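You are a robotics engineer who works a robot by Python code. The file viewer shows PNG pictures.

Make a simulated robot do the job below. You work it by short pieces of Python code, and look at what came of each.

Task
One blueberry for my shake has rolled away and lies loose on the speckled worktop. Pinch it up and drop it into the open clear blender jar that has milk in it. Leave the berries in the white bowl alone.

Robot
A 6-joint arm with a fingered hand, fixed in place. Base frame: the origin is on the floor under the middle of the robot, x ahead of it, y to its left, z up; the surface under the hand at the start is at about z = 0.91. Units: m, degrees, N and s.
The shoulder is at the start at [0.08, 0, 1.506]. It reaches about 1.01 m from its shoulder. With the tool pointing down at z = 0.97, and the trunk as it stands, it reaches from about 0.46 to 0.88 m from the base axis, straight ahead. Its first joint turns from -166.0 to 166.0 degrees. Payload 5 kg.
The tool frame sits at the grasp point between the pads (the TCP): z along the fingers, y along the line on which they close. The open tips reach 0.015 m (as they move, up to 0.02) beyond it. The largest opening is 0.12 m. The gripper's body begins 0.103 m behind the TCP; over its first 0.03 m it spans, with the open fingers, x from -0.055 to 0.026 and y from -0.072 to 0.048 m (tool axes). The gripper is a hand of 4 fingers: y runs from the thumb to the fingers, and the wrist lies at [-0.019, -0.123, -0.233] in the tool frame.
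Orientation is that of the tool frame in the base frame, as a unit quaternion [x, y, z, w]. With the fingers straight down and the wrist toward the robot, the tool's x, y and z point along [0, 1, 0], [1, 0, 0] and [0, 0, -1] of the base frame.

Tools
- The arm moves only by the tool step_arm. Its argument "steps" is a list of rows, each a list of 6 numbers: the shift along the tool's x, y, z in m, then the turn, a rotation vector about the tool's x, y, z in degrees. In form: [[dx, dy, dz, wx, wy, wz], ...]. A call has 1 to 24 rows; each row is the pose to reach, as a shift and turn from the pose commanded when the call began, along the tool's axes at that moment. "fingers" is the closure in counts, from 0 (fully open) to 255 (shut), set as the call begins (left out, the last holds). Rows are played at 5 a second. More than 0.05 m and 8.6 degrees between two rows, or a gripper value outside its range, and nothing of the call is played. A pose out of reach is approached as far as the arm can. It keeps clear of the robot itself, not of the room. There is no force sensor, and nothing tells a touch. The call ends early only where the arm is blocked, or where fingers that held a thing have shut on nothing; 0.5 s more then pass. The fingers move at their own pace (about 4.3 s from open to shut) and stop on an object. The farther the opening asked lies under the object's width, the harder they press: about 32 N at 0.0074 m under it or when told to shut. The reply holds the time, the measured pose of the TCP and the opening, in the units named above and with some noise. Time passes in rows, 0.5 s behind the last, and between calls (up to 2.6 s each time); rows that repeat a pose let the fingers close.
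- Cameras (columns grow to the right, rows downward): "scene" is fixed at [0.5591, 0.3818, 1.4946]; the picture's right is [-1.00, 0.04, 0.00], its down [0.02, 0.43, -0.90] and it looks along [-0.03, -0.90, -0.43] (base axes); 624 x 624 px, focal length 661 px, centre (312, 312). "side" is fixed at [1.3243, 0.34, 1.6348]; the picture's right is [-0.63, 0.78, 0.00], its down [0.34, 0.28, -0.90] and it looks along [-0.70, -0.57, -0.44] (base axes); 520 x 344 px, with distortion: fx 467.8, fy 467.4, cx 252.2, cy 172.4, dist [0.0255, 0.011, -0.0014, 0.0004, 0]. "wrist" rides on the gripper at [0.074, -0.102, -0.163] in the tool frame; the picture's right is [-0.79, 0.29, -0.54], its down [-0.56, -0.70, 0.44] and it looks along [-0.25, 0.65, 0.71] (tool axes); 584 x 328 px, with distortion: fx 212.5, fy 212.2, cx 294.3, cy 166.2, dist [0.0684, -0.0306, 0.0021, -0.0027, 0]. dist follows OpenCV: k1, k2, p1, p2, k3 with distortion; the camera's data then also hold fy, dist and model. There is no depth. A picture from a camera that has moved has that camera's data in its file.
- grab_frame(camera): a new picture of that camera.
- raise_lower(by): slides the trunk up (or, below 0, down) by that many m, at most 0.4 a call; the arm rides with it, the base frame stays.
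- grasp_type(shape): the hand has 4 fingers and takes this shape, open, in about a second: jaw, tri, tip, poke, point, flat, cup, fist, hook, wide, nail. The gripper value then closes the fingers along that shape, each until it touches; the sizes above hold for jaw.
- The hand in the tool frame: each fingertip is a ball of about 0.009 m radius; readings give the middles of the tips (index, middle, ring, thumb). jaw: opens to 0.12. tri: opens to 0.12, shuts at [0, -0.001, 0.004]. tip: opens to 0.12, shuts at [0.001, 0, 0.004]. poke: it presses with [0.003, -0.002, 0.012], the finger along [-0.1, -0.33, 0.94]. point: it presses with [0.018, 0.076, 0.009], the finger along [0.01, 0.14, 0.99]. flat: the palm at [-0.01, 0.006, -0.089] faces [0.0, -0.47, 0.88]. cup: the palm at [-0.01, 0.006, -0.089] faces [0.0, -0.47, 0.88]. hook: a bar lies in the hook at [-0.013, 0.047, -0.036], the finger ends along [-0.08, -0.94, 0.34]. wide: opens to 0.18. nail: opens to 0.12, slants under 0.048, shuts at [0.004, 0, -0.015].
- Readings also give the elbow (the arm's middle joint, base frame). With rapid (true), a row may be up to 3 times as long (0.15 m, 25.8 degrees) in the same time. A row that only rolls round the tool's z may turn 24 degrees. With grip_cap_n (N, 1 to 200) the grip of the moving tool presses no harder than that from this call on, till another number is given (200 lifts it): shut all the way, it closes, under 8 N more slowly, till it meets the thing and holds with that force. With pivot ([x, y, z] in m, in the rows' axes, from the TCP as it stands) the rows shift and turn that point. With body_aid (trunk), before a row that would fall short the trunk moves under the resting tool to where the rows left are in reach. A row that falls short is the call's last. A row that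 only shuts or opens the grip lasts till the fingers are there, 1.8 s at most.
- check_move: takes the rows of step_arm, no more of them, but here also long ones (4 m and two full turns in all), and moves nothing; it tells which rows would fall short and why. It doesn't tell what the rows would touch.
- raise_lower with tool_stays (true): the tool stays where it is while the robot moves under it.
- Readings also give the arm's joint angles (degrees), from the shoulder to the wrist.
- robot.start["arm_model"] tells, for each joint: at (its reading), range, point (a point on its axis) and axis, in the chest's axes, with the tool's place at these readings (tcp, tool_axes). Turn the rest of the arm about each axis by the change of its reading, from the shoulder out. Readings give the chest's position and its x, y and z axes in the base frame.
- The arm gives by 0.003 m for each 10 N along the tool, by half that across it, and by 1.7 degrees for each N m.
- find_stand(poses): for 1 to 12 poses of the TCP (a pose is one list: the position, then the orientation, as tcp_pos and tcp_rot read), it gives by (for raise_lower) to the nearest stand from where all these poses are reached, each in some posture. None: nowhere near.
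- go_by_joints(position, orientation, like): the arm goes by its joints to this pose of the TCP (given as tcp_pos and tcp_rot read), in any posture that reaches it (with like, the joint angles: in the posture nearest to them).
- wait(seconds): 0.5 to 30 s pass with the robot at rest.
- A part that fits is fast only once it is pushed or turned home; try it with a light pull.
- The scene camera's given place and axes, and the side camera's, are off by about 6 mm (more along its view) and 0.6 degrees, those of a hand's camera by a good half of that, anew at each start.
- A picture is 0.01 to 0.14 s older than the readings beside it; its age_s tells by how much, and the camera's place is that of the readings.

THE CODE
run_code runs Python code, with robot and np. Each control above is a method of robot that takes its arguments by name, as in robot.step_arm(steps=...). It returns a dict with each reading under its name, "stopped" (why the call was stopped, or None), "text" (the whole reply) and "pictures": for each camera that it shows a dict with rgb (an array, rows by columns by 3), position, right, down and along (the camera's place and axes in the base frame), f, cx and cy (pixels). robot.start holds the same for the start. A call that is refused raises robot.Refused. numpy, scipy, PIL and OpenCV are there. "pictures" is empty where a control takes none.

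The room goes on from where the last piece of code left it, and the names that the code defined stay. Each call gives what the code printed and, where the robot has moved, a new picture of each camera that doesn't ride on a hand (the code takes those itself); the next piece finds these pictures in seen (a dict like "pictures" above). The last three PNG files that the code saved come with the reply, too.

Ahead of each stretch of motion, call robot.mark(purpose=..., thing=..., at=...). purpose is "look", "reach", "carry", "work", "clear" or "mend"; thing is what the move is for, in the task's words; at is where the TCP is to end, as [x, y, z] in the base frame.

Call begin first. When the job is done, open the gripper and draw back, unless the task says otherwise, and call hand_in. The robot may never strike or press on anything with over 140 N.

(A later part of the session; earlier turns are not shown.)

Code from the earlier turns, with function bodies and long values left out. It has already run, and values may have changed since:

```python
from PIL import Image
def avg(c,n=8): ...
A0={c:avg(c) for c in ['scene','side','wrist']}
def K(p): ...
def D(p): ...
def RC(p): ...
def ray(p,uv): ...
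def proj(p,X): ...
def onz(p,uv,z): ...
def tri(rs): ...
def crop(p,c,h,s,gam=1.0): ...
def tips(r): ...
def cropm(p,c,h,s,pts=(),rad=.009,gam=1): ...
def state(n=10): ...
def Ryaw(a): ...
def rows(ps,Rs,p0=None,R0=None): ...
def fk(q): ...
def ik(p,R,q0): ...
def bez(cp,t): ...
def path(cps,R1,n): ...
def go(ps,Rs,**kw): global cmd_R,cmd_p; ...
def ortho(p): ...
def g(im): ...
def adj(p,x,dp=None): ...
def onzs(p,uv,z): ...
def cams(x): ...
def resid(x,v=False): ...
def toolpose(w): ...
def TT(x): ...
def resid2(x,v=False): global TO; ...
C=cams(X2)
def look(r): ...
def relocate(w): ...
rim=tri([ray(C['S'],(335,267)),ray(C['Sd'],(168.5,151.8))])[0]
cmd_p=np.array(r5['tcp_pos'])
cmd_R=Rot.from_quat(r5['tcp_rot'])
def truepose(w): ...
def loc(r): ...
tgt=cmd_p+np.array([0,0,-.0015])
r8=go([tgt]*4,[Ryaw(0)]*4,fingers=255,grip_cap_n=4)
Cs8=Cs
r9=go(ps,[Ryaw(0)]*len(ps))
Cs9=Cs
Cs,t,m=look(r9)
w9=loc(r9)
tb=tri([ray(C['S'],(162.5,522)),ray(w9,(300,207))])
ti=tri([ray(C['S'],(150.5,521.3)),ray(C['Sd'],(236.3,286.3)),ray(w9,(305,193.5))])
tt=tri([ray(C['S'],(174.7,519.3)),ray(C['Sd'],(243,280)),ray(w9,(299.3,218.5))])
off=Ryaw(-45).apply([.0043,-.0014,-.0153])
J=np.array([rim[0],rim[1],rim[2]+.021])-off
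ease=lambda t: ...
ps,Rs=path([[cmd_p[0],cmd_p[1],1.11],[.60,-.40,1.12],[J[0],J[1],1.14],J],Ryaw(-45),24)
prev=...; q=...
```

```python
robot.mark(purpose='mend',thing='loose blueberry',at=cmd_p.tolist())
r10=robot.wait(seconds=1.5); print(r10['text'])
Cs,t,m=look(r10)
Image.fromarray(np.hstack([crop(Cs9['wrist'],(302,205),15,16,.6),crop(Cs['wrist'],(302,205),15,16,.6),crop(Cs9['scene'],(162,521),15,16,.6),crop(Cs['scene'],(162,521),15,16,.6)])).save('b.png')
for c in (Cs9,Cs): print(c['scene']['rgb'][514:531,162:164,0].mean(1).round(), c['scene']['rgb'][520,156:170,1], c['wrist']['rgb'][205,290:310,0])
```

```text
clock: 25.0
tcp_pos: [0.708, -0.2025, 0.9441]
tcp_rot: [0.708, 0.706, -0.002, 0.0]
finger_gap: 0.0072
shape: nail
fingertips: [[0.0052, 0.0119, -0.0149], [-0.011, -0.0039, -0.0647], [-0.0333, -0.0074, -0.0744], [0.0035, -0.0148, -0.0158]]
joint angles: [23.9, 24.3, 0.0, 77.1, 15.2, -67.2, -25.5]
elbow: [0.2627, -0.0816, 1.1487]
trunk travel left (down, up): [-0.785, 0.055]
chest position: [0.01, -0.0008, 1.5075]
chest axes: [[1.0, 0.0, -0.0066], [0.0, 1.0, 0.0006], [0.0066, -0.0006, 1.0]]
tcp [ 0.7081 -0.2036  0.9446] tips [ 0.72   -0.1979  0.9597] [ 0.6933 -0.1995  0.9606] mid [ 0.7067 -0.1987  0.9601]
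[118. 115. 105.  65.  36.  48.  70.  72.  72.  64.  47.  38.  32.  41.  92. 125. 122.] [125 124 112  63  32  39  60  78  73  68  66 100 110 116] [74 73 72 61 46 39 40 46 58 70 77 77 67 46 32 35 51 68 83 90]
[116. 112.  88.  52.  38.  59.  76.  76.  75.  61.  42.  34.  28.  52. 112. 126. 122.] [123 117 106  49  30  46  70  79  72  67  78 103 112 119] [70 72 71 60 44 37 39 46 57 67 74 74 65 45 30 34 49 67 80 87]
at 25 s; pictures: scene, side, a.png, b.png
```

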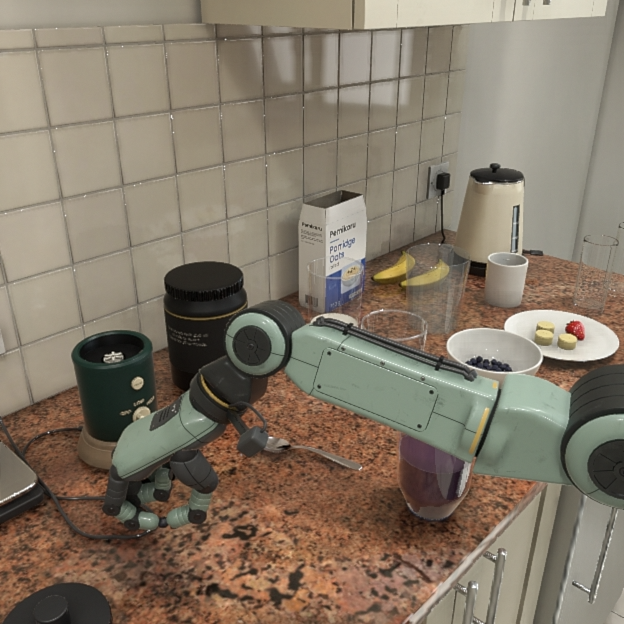

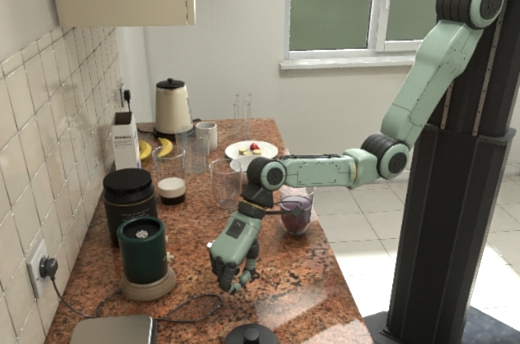

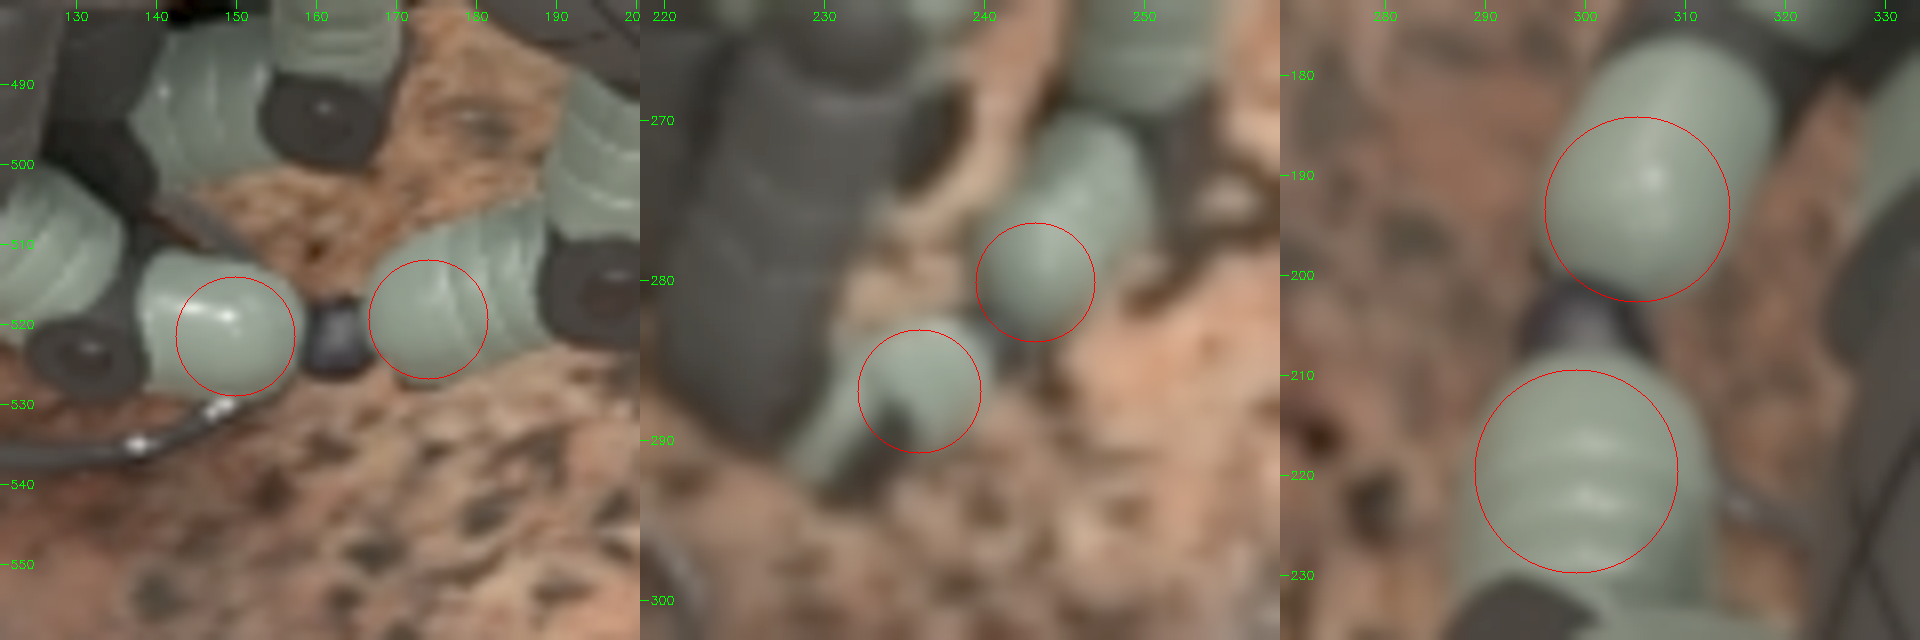

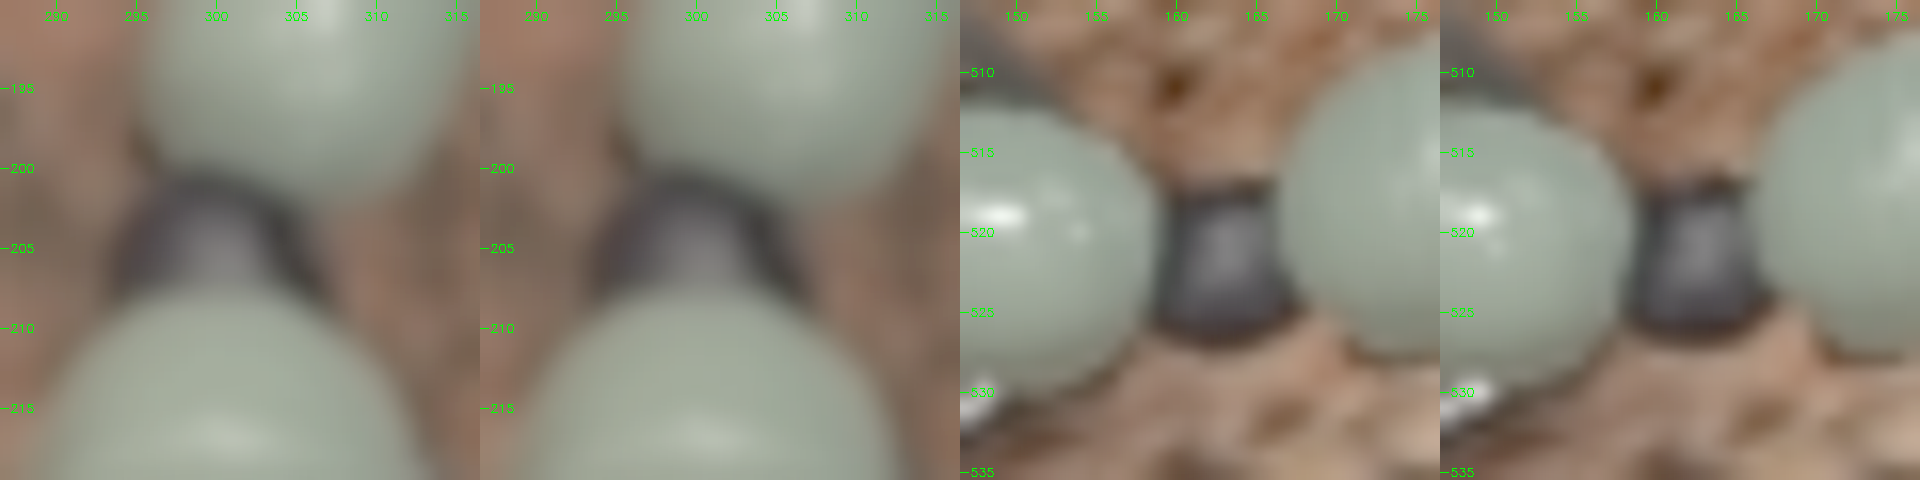

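```python
robot.mark(purpose='carry',thing='loose blueberry',at=J.tolist())
r11=go(ps,Rs)
Cs,t,m=look(r11); print('rim',rim)
Image.fromarray(np.hstack([crop(Cs['scene'],(334,296),72,6),crop(Cs['side'],(171,170),36,12)])).save('b.png')
Image.fromarray(Cs['wrist']['rgb']).resize((1752,984),Image.LANCZOS).save('wrist.png')
```

```text
None
clock: 30.9
tcp_pos: [0.482, -0.6707, 1.08]
tcp_rot: [0.923, 0.385, -0.001, 0.003]
finger_gap: 0.0072
shape: nail
fingertips: [[0.0052, 0.0119, -0.0149], [-0.011, -0.0039, -0.0647], [-0.0333, -0.0074, -0.0744], [0.0035, -0.0148, -0.0158]]
joint angles: [62.5, 45.5, 0.0, 63.2, 10.7, -72.3, -17.9]
elbow: [0.2268, -0.2817, 1.2469]
joints allow a turn about the tool's z of: [80.0, -30.0]
trunk travel left (down, up): [-0.785, 0.055]
chest position: [0.0007, -0.021, 1.5063]
chest axes: [[1.0, 0.0, -0.0003], [0.0, 0.9999, 0.0137], [0.0003, -0.0137, 0.9999]]
tcp [ 0.483  -0.6726  1.0808] tips [ 0.4951 -0.6766  1.096 ] [ 0.4749 -0.659   1.0967] mid [ 0.485  -0.6678  1.0963]
rim [ 0.483  -0.6658  1.0749]
at 31 s; pictures: scene, side, a.png, b.png, wrist.png
```

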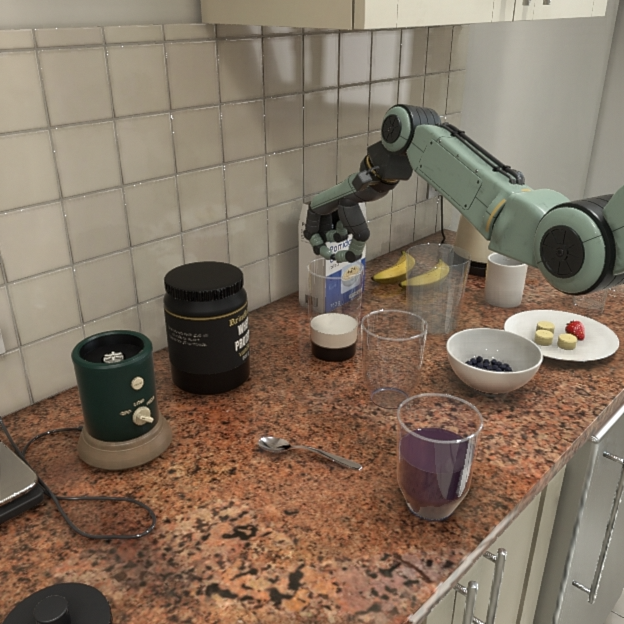

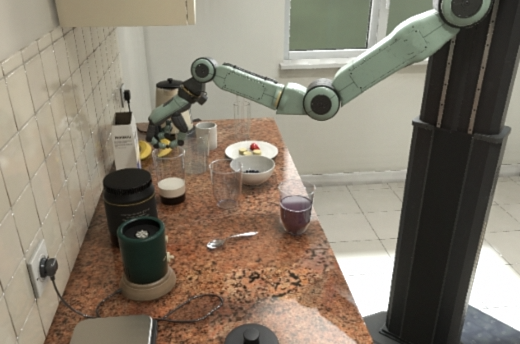

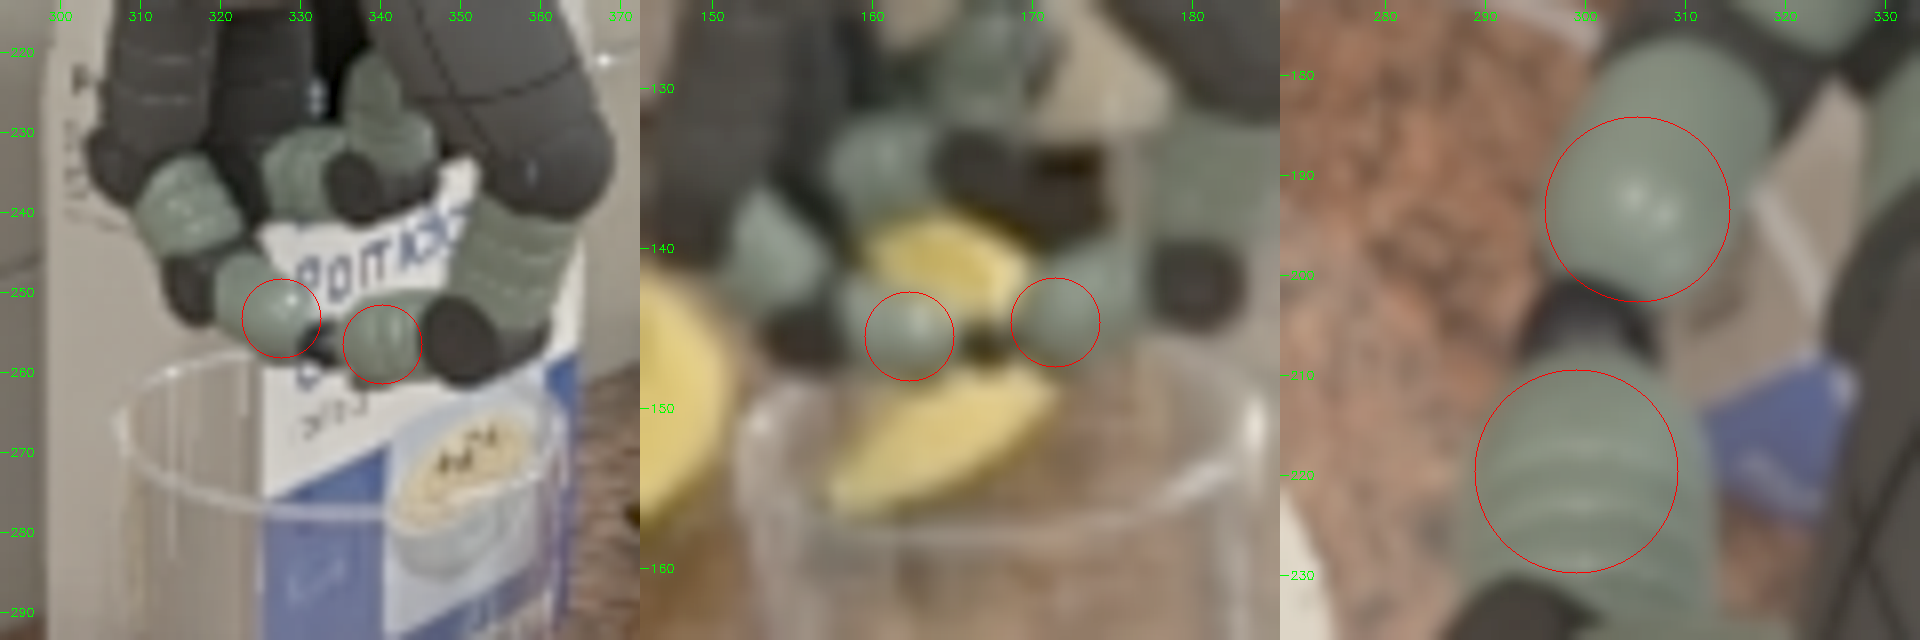

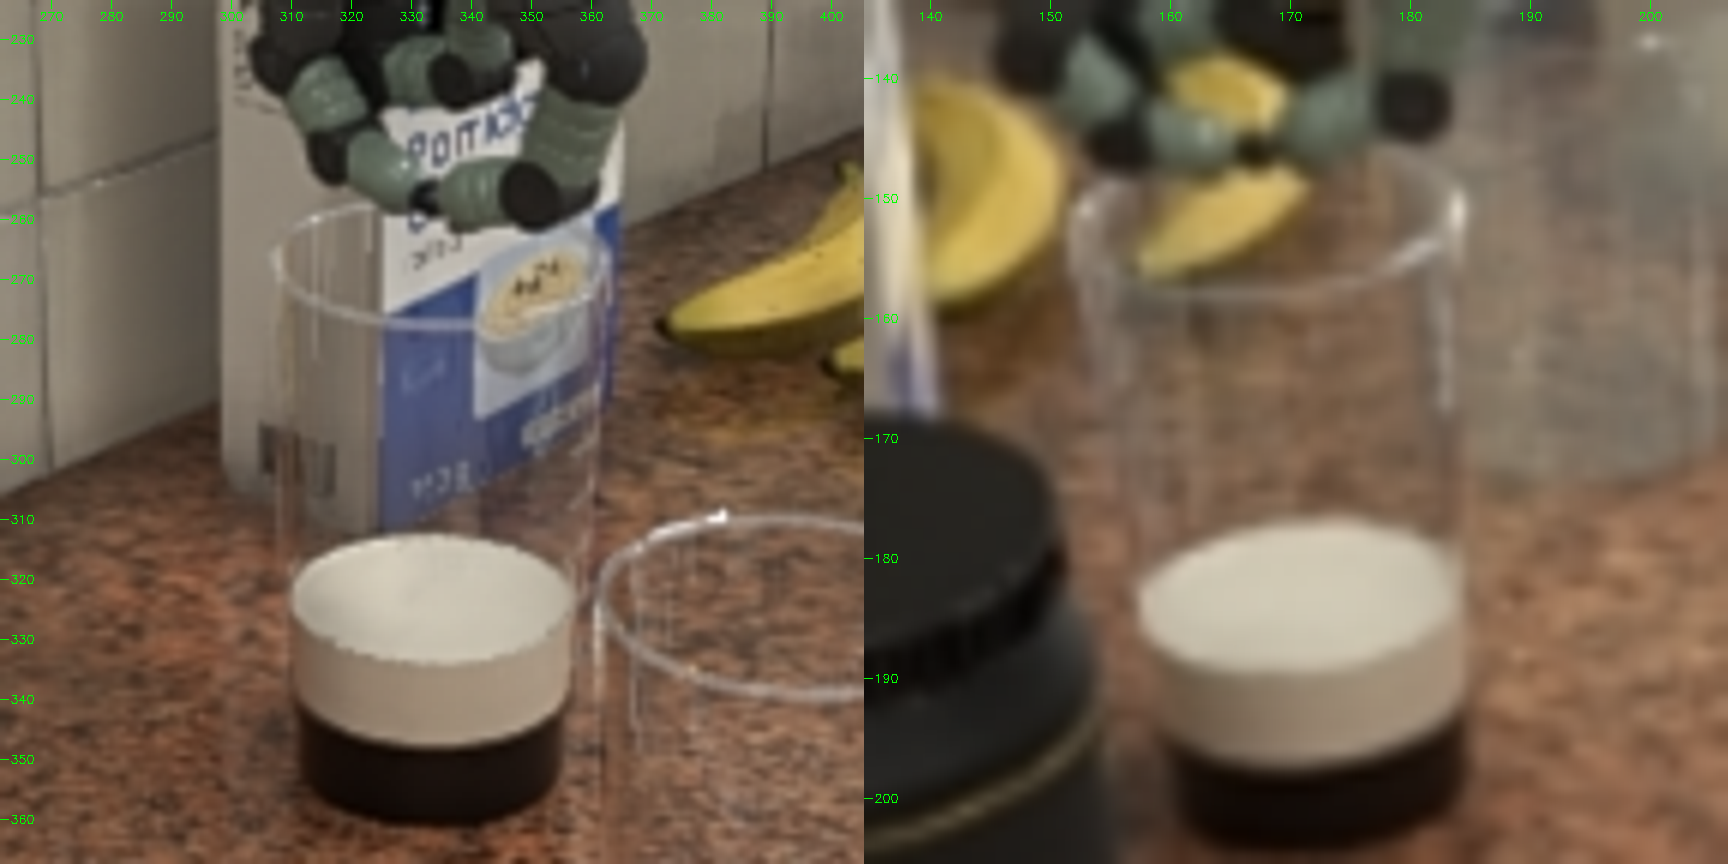

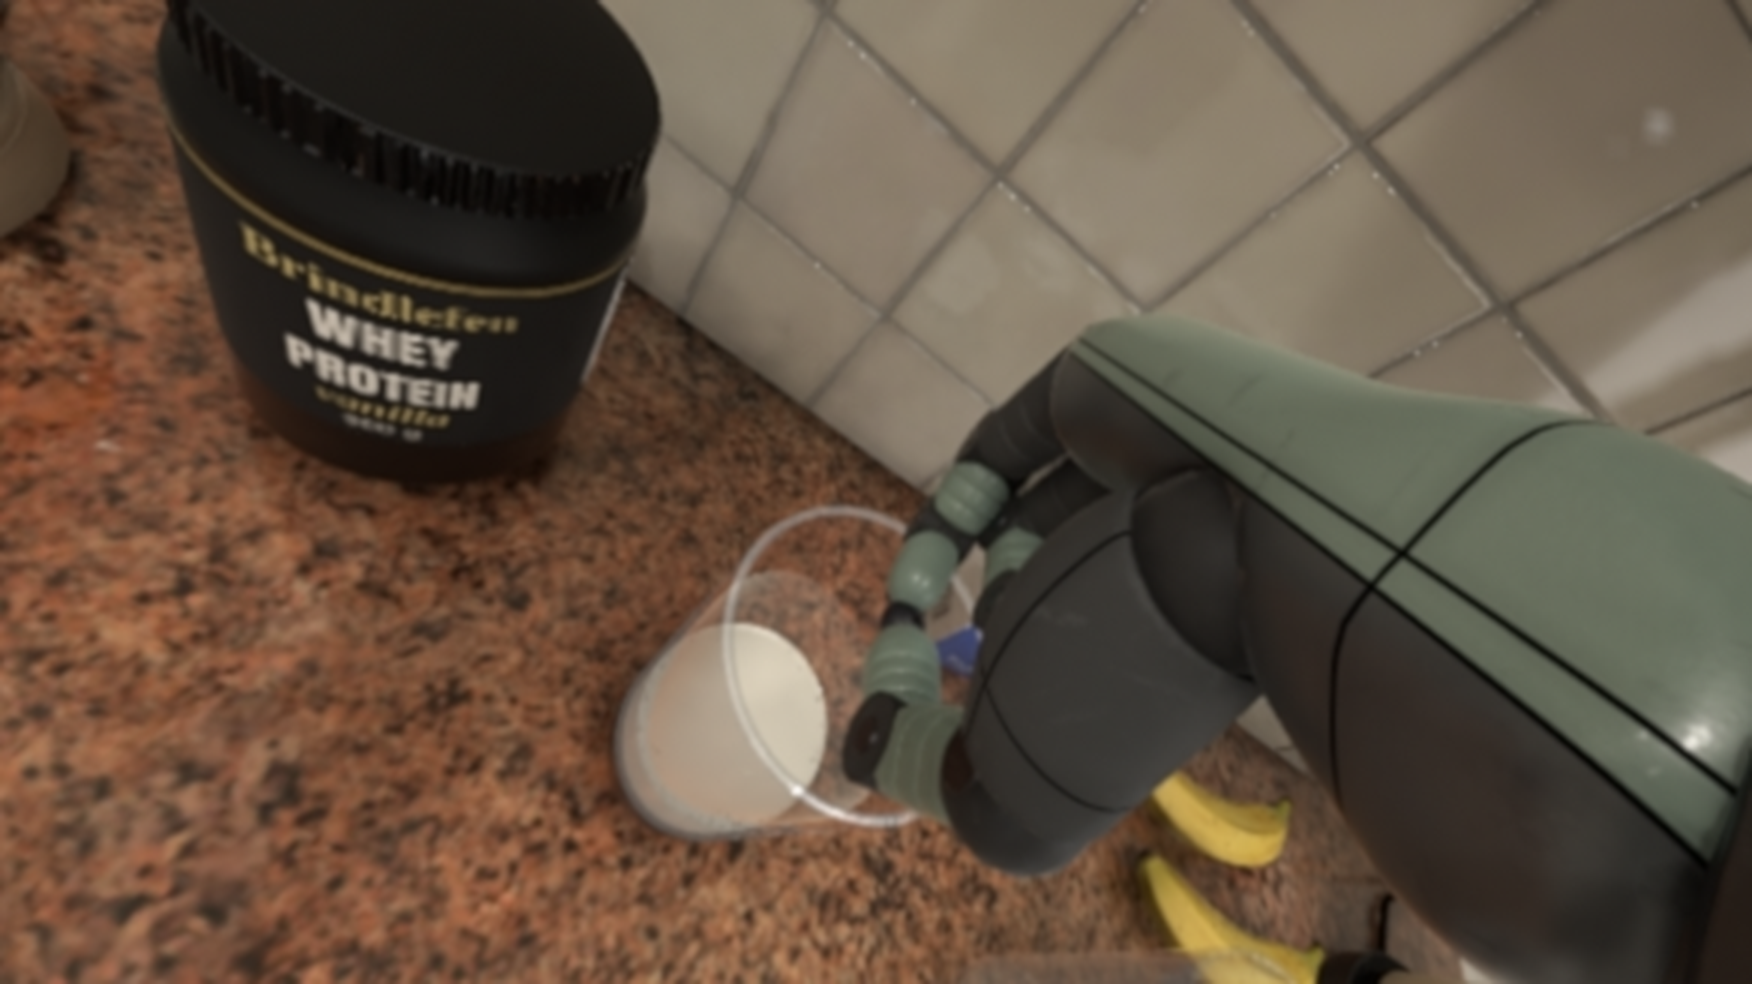

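```python
Cs11=Cs
robot.mark(purpose='clear',thing='loose blueberry',at=J.tolist())
r12=go([cmd_p],[cmd_R],fingers=190)
Cs,t,m=look(r12)
Image.fromarray(np.hstack([crop(Cs['scene'],(334,296),72,6),crop(Cs['side'],(171,170),36,12)])).save('b.png')
Image.fromarray(Cs['wrist']['rgb']).resize((1752,984),Image.LANCZOS).save('wrist.png')
```

```text
None
clock: 32.3
tcp_pos: [0.4816, -0.6702, 1.0798]
tcp_rot: [0.923, 0.385, -0.001, 0.003]
finger_gap: 0.0294
shape: nail
fingertips: [[0.0044, 0.0243, -0.0136], [-0.0105, -0.004, -0.0561], [-0.0338, -0.0077, -0.0667], [0.0034, -0.0258, -0.0156]]
joint angles: [62.5, 45.4, 0.0, 63.2, 10.8, -72.3, -18.0]
elbow: [0.2266, -0.2798, 1.245]
joints allow a turn about the tool's z of: [80.0, -30.0]
trunk travel left (down, up): [-0.785, 0.055]
chest position: [0.0006, -0.0205, 1.5063]
chest axes: [[1.0, 0.0, -0.0003], [0.0, 0.9999, 0.0134], [0.0003, -0.0134, 0.9999]]
tcp [ 0.4826 -0.6722  1.0806] tips [ 0.5029 -0.6855  1.0945] [ 0.4666 -0.651   1.0962] mid [ 0.4848 -0.6682  1.0954]
at 34 s; pictures: scene, side, a.png, b.png, wrist.png
```

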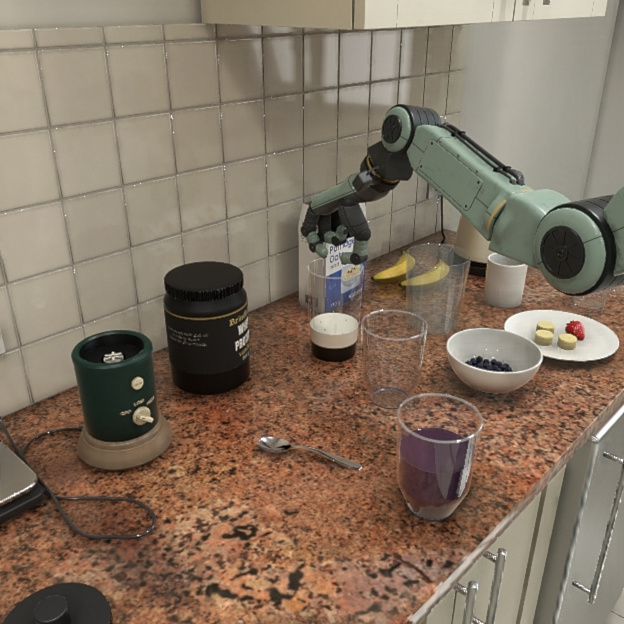

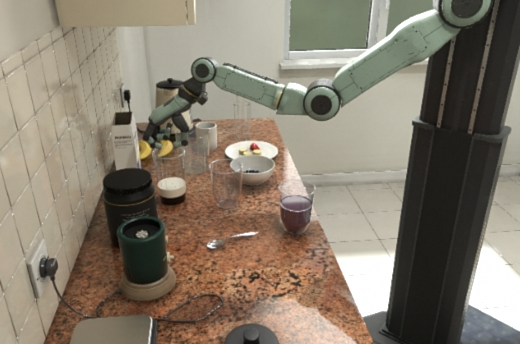

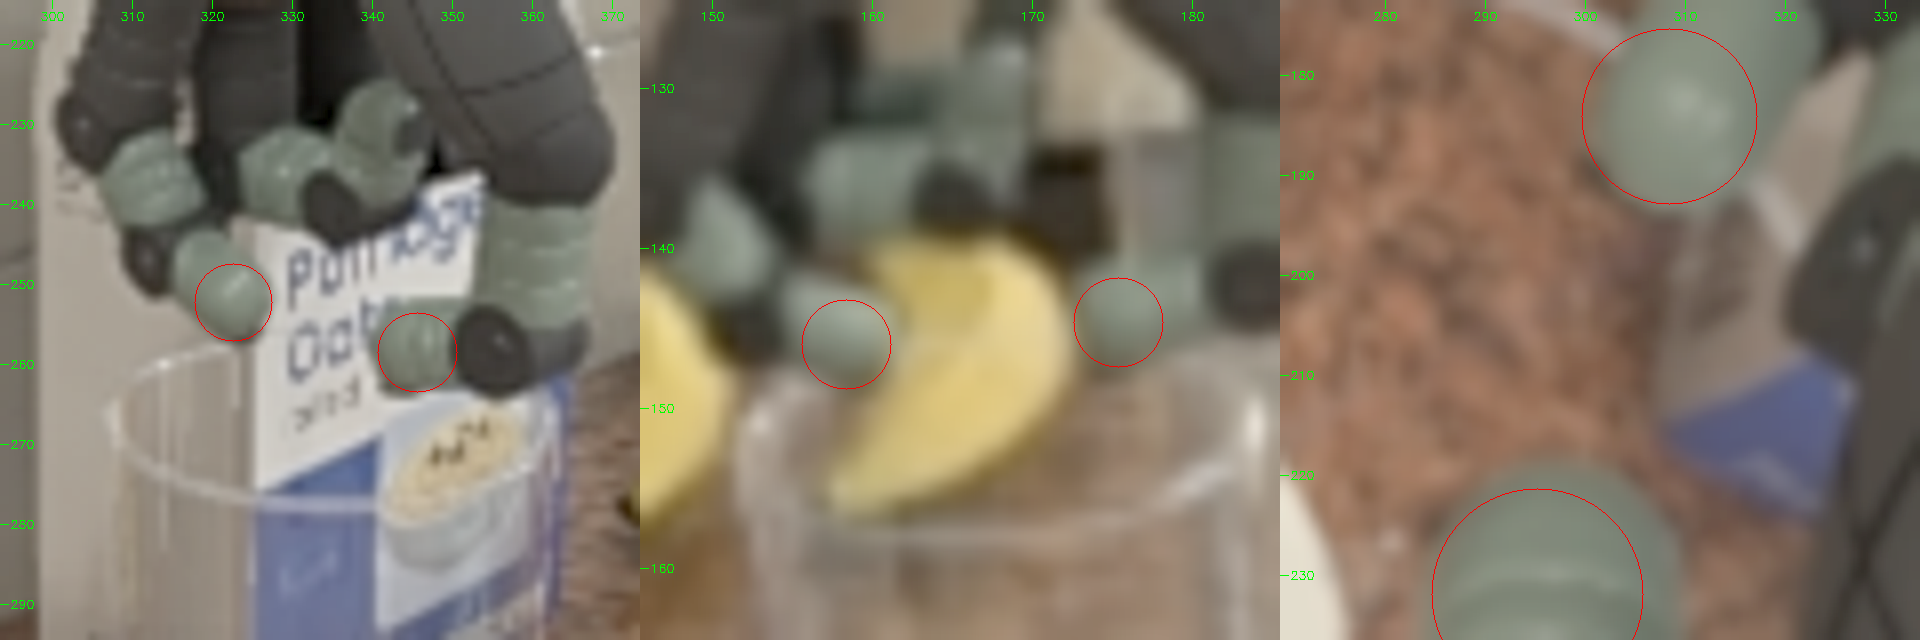

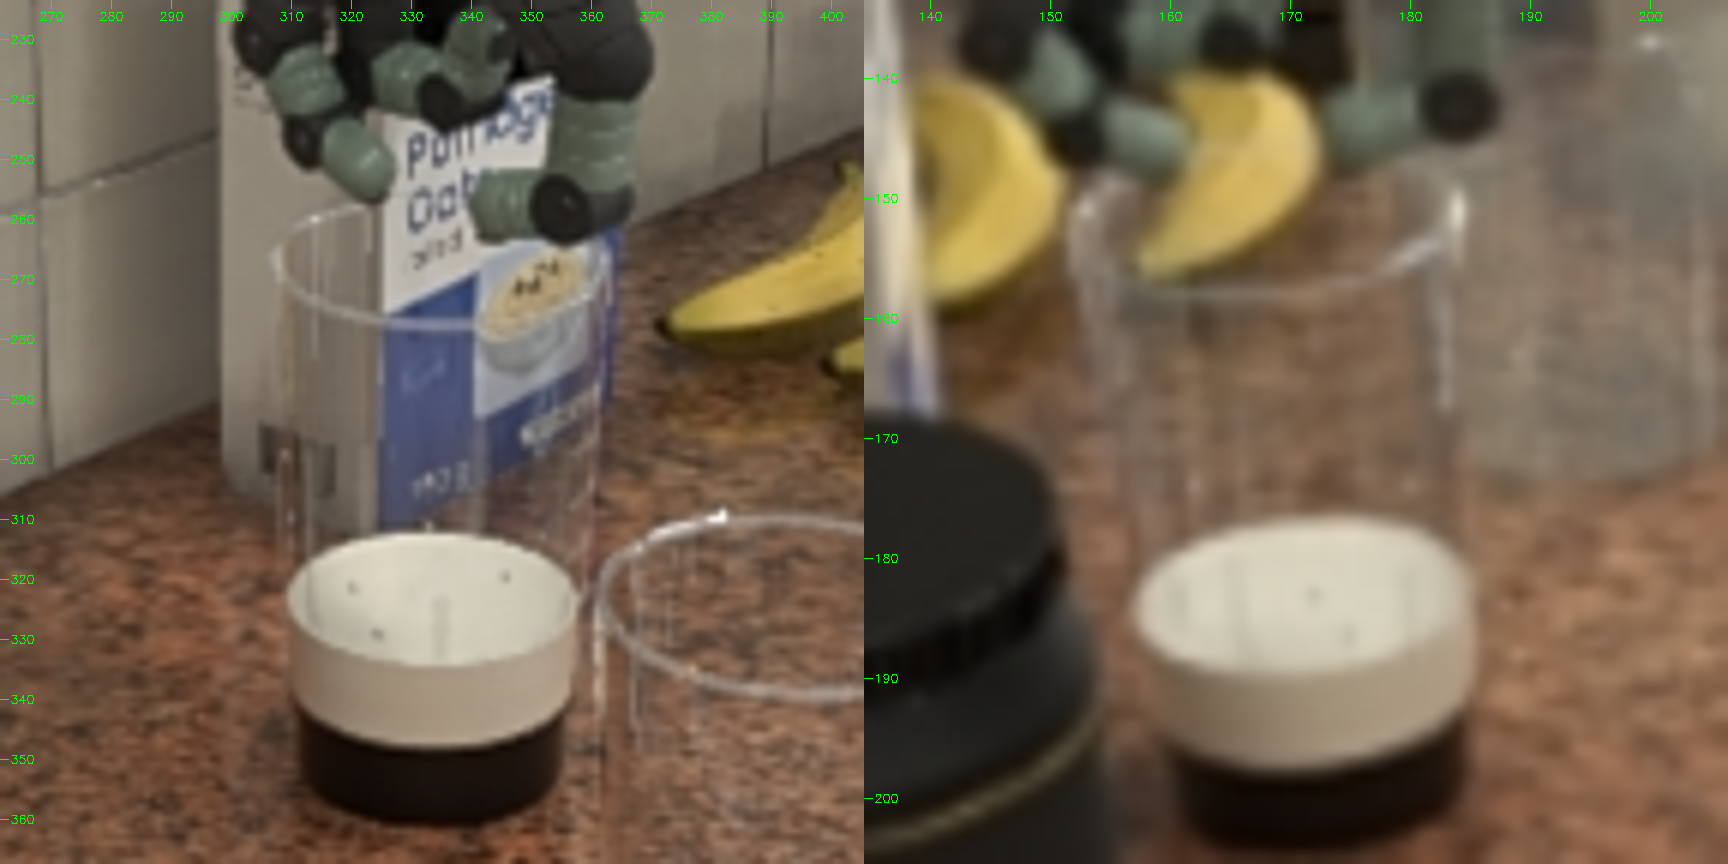

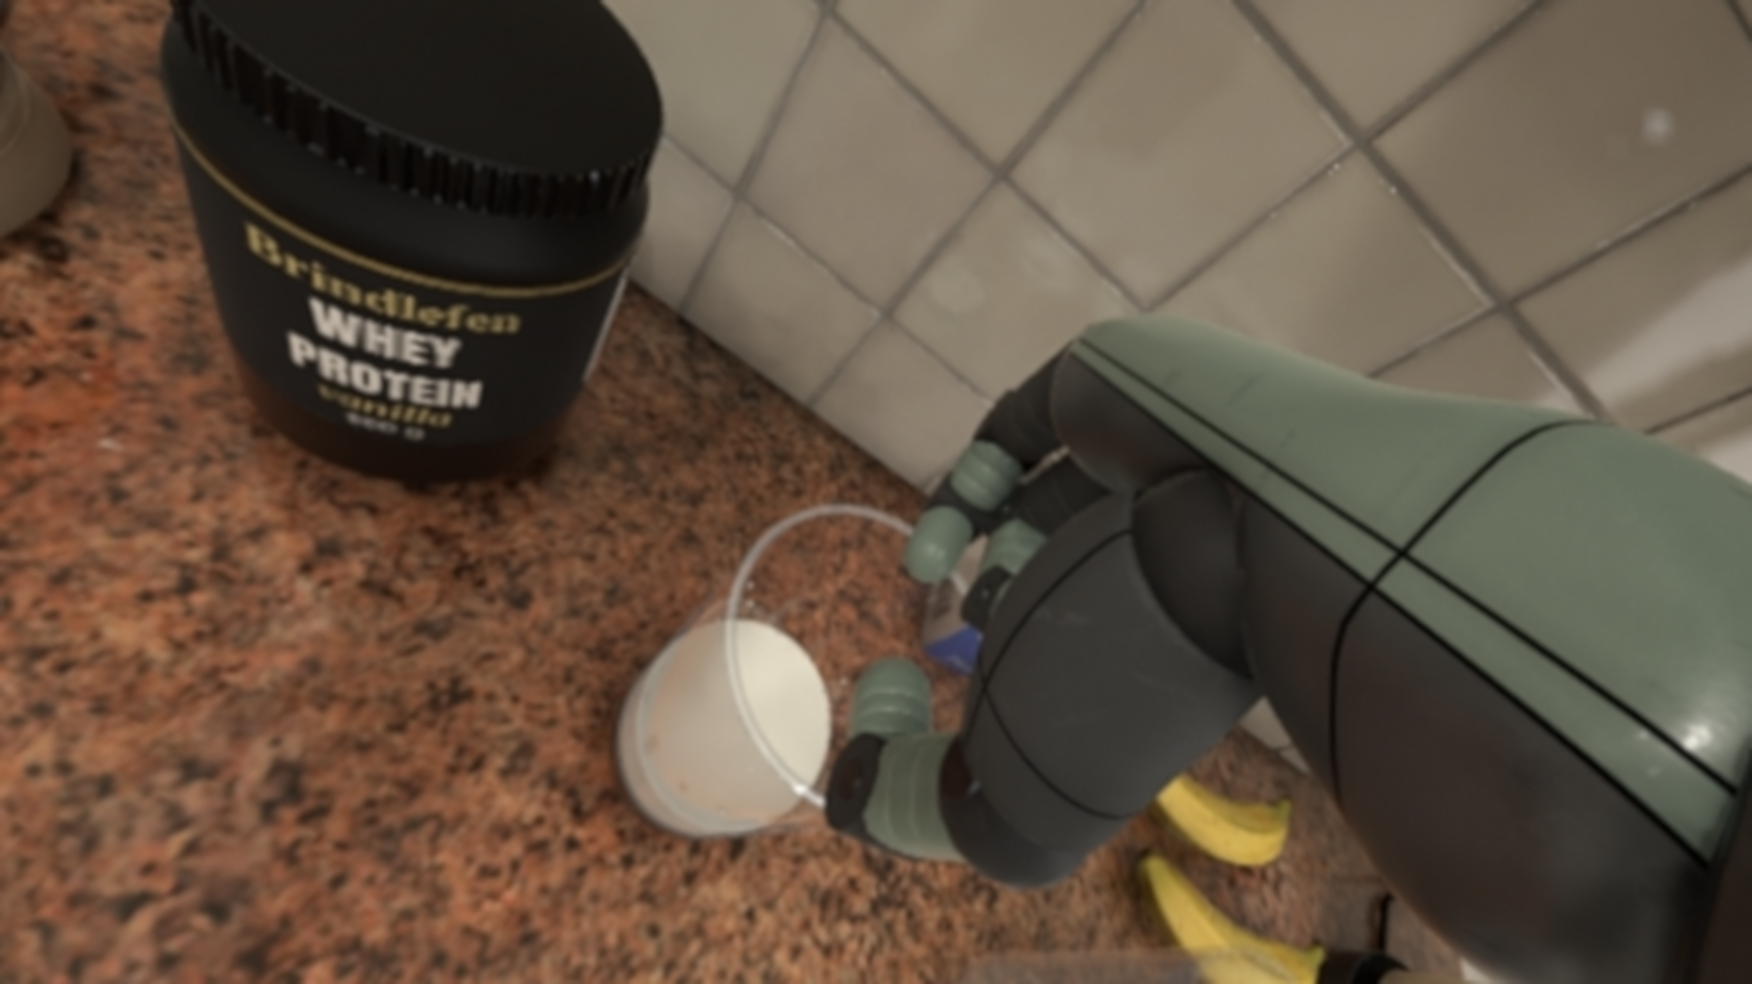

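```python
E=np.array([.48,-.48,1.16])
ease=lambda t:.6*t*t*(3-2*t)+.4*t
ps,Rs=path([[J[0],J[1],1.15],[.48,-.62,1.15],E],Ryaw(-40),11)
robot.mark(purpose='clear',thing='blender jar with milk',at=E.tolist())
r13=go(ps,Rs,fingers=0)
Af={c:avg(c) for c in ['scene','side']}
Image.fromarray(np.hstack([A0['scene']['rgb'][180:],Af['scene']['rgb'][180:]])).resize((1872,666),Image.LANCZOS).save('a.png')
a=A0['scene']['rgb'][180:].astype(float); b=Af['scene']['rgb'][180:].astype(float); b*=np.median(a)/np.median(b)
Image.fromarray(np.clip(abs(a-b)*4,0,255).astype(np.uint8)).resize((1560,1110),Image.LANCZOS).save('b.png')
```

```text
None
clock: 36.3
tcp_pos: [0.4819, -0.4784, 1.1591]
tcp_rot: [0.907, 0.422, 0.001, 0.001]
finger_gap: 0.1153
shape: nail
fingertips: [[-0.0004, 0.068, 0.0032], [-0.0105, -0.004, -0.0561], [-0.0338, -0.0077, -0.0667], [-0.0008, -0.0691, 0.0024]]
joint angles: [53.6, 29.9, 0.0, 107.5, 8.0, -100.4, -9.6]
elbow: [0.2191, -0.192, 1.172]
joints allow a turn about the tool's z of: [80.0, -70.0]
trunk travel left (down, up): [-0.785, 0.055]
chest position: [-0.0002, -0.0172, 1.507]
chest axes: [[1.0, 0.0, -0.0004], [0.0, 0.9999, 0.0112], [0.0004, -0.0112, 0.9999]]
at 36 s; pictures: scene, side, a.png, b.png
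```

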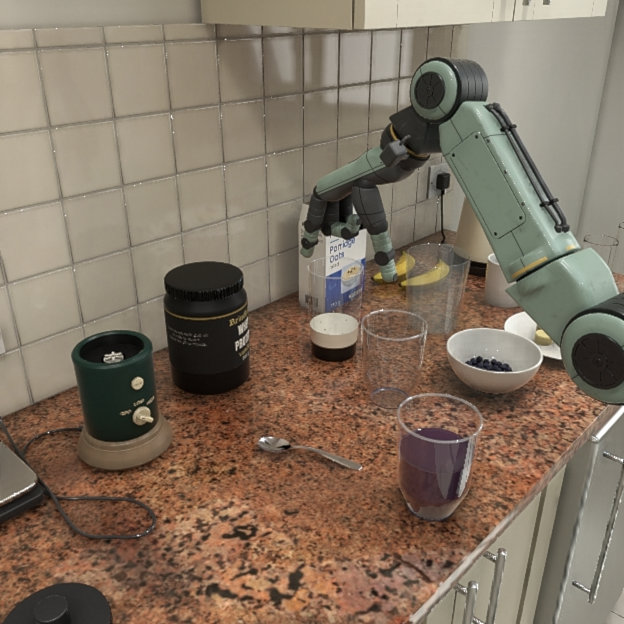

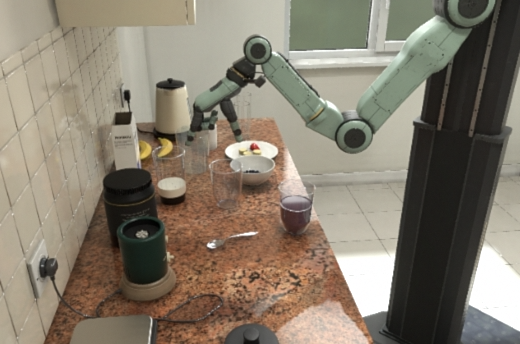

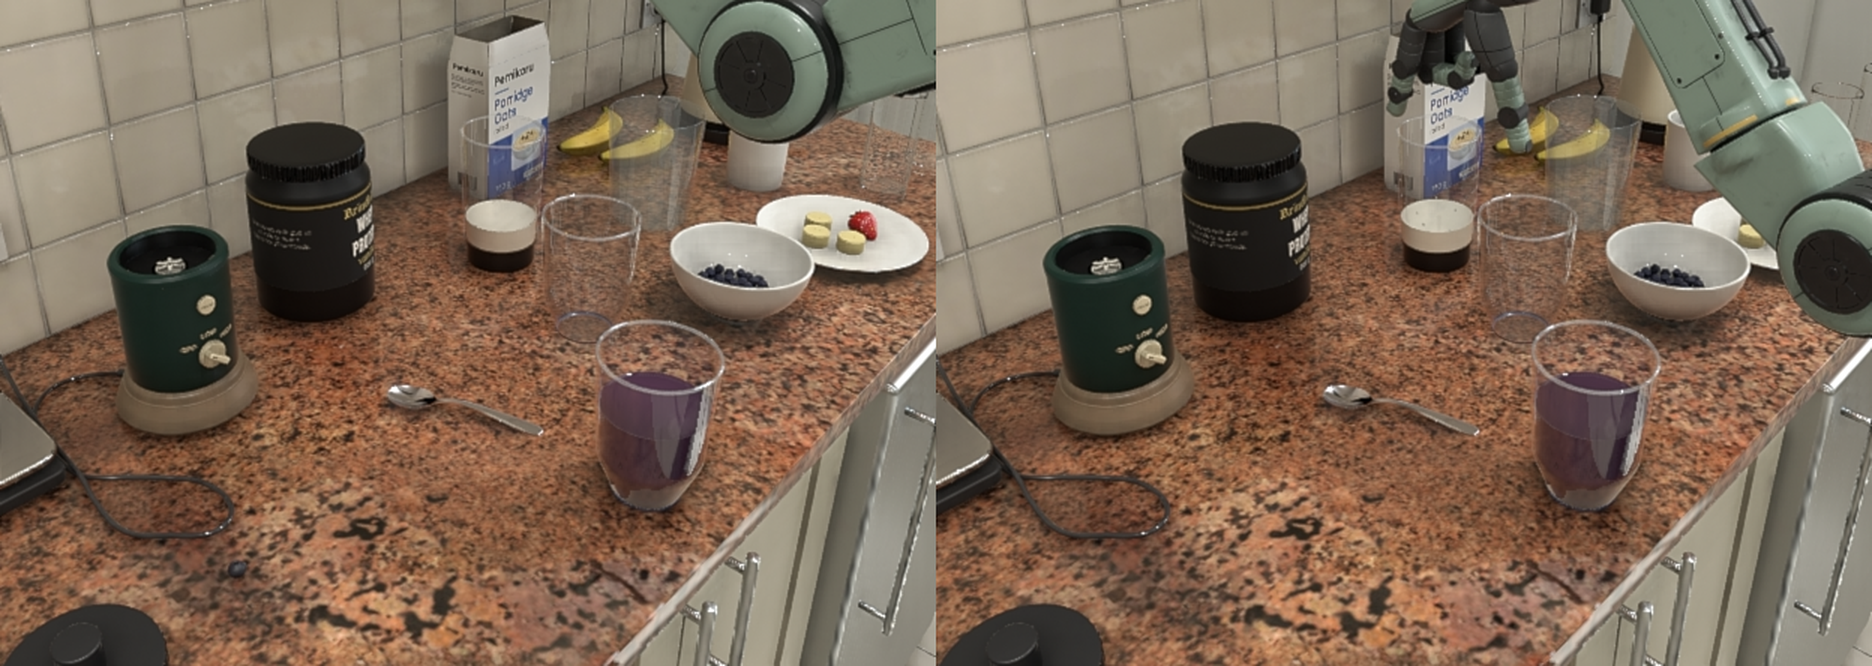

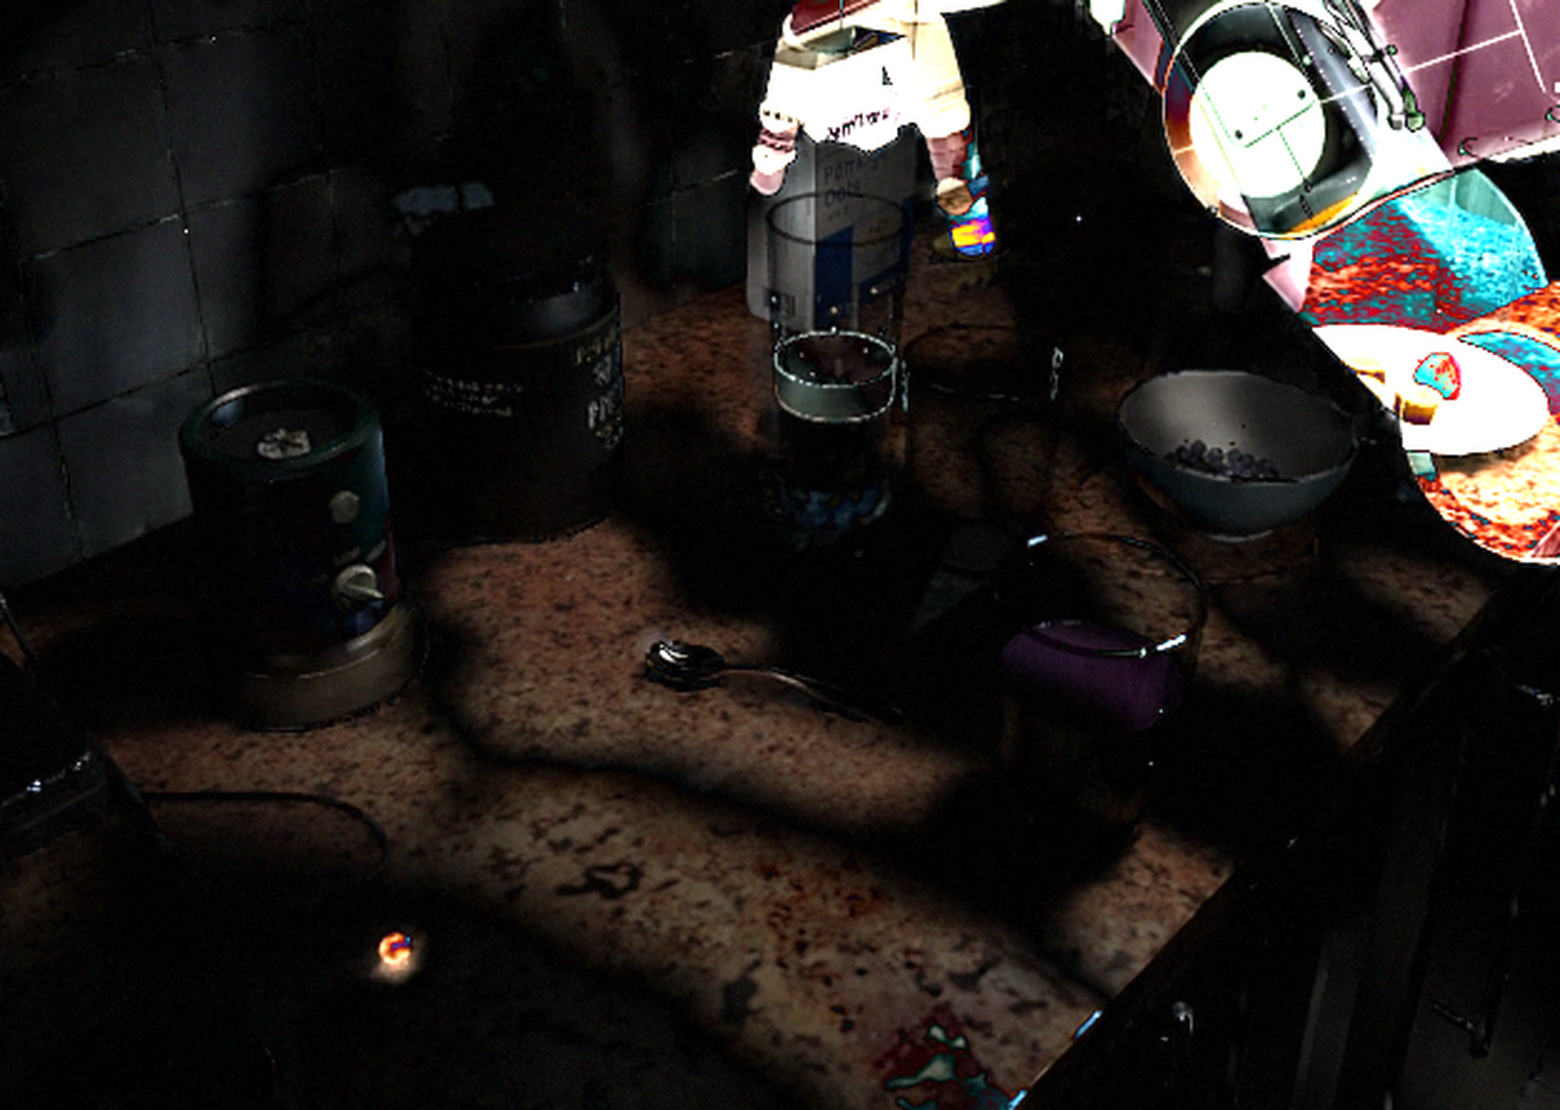

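Request:
hand_in()

```text
Handed in.
```

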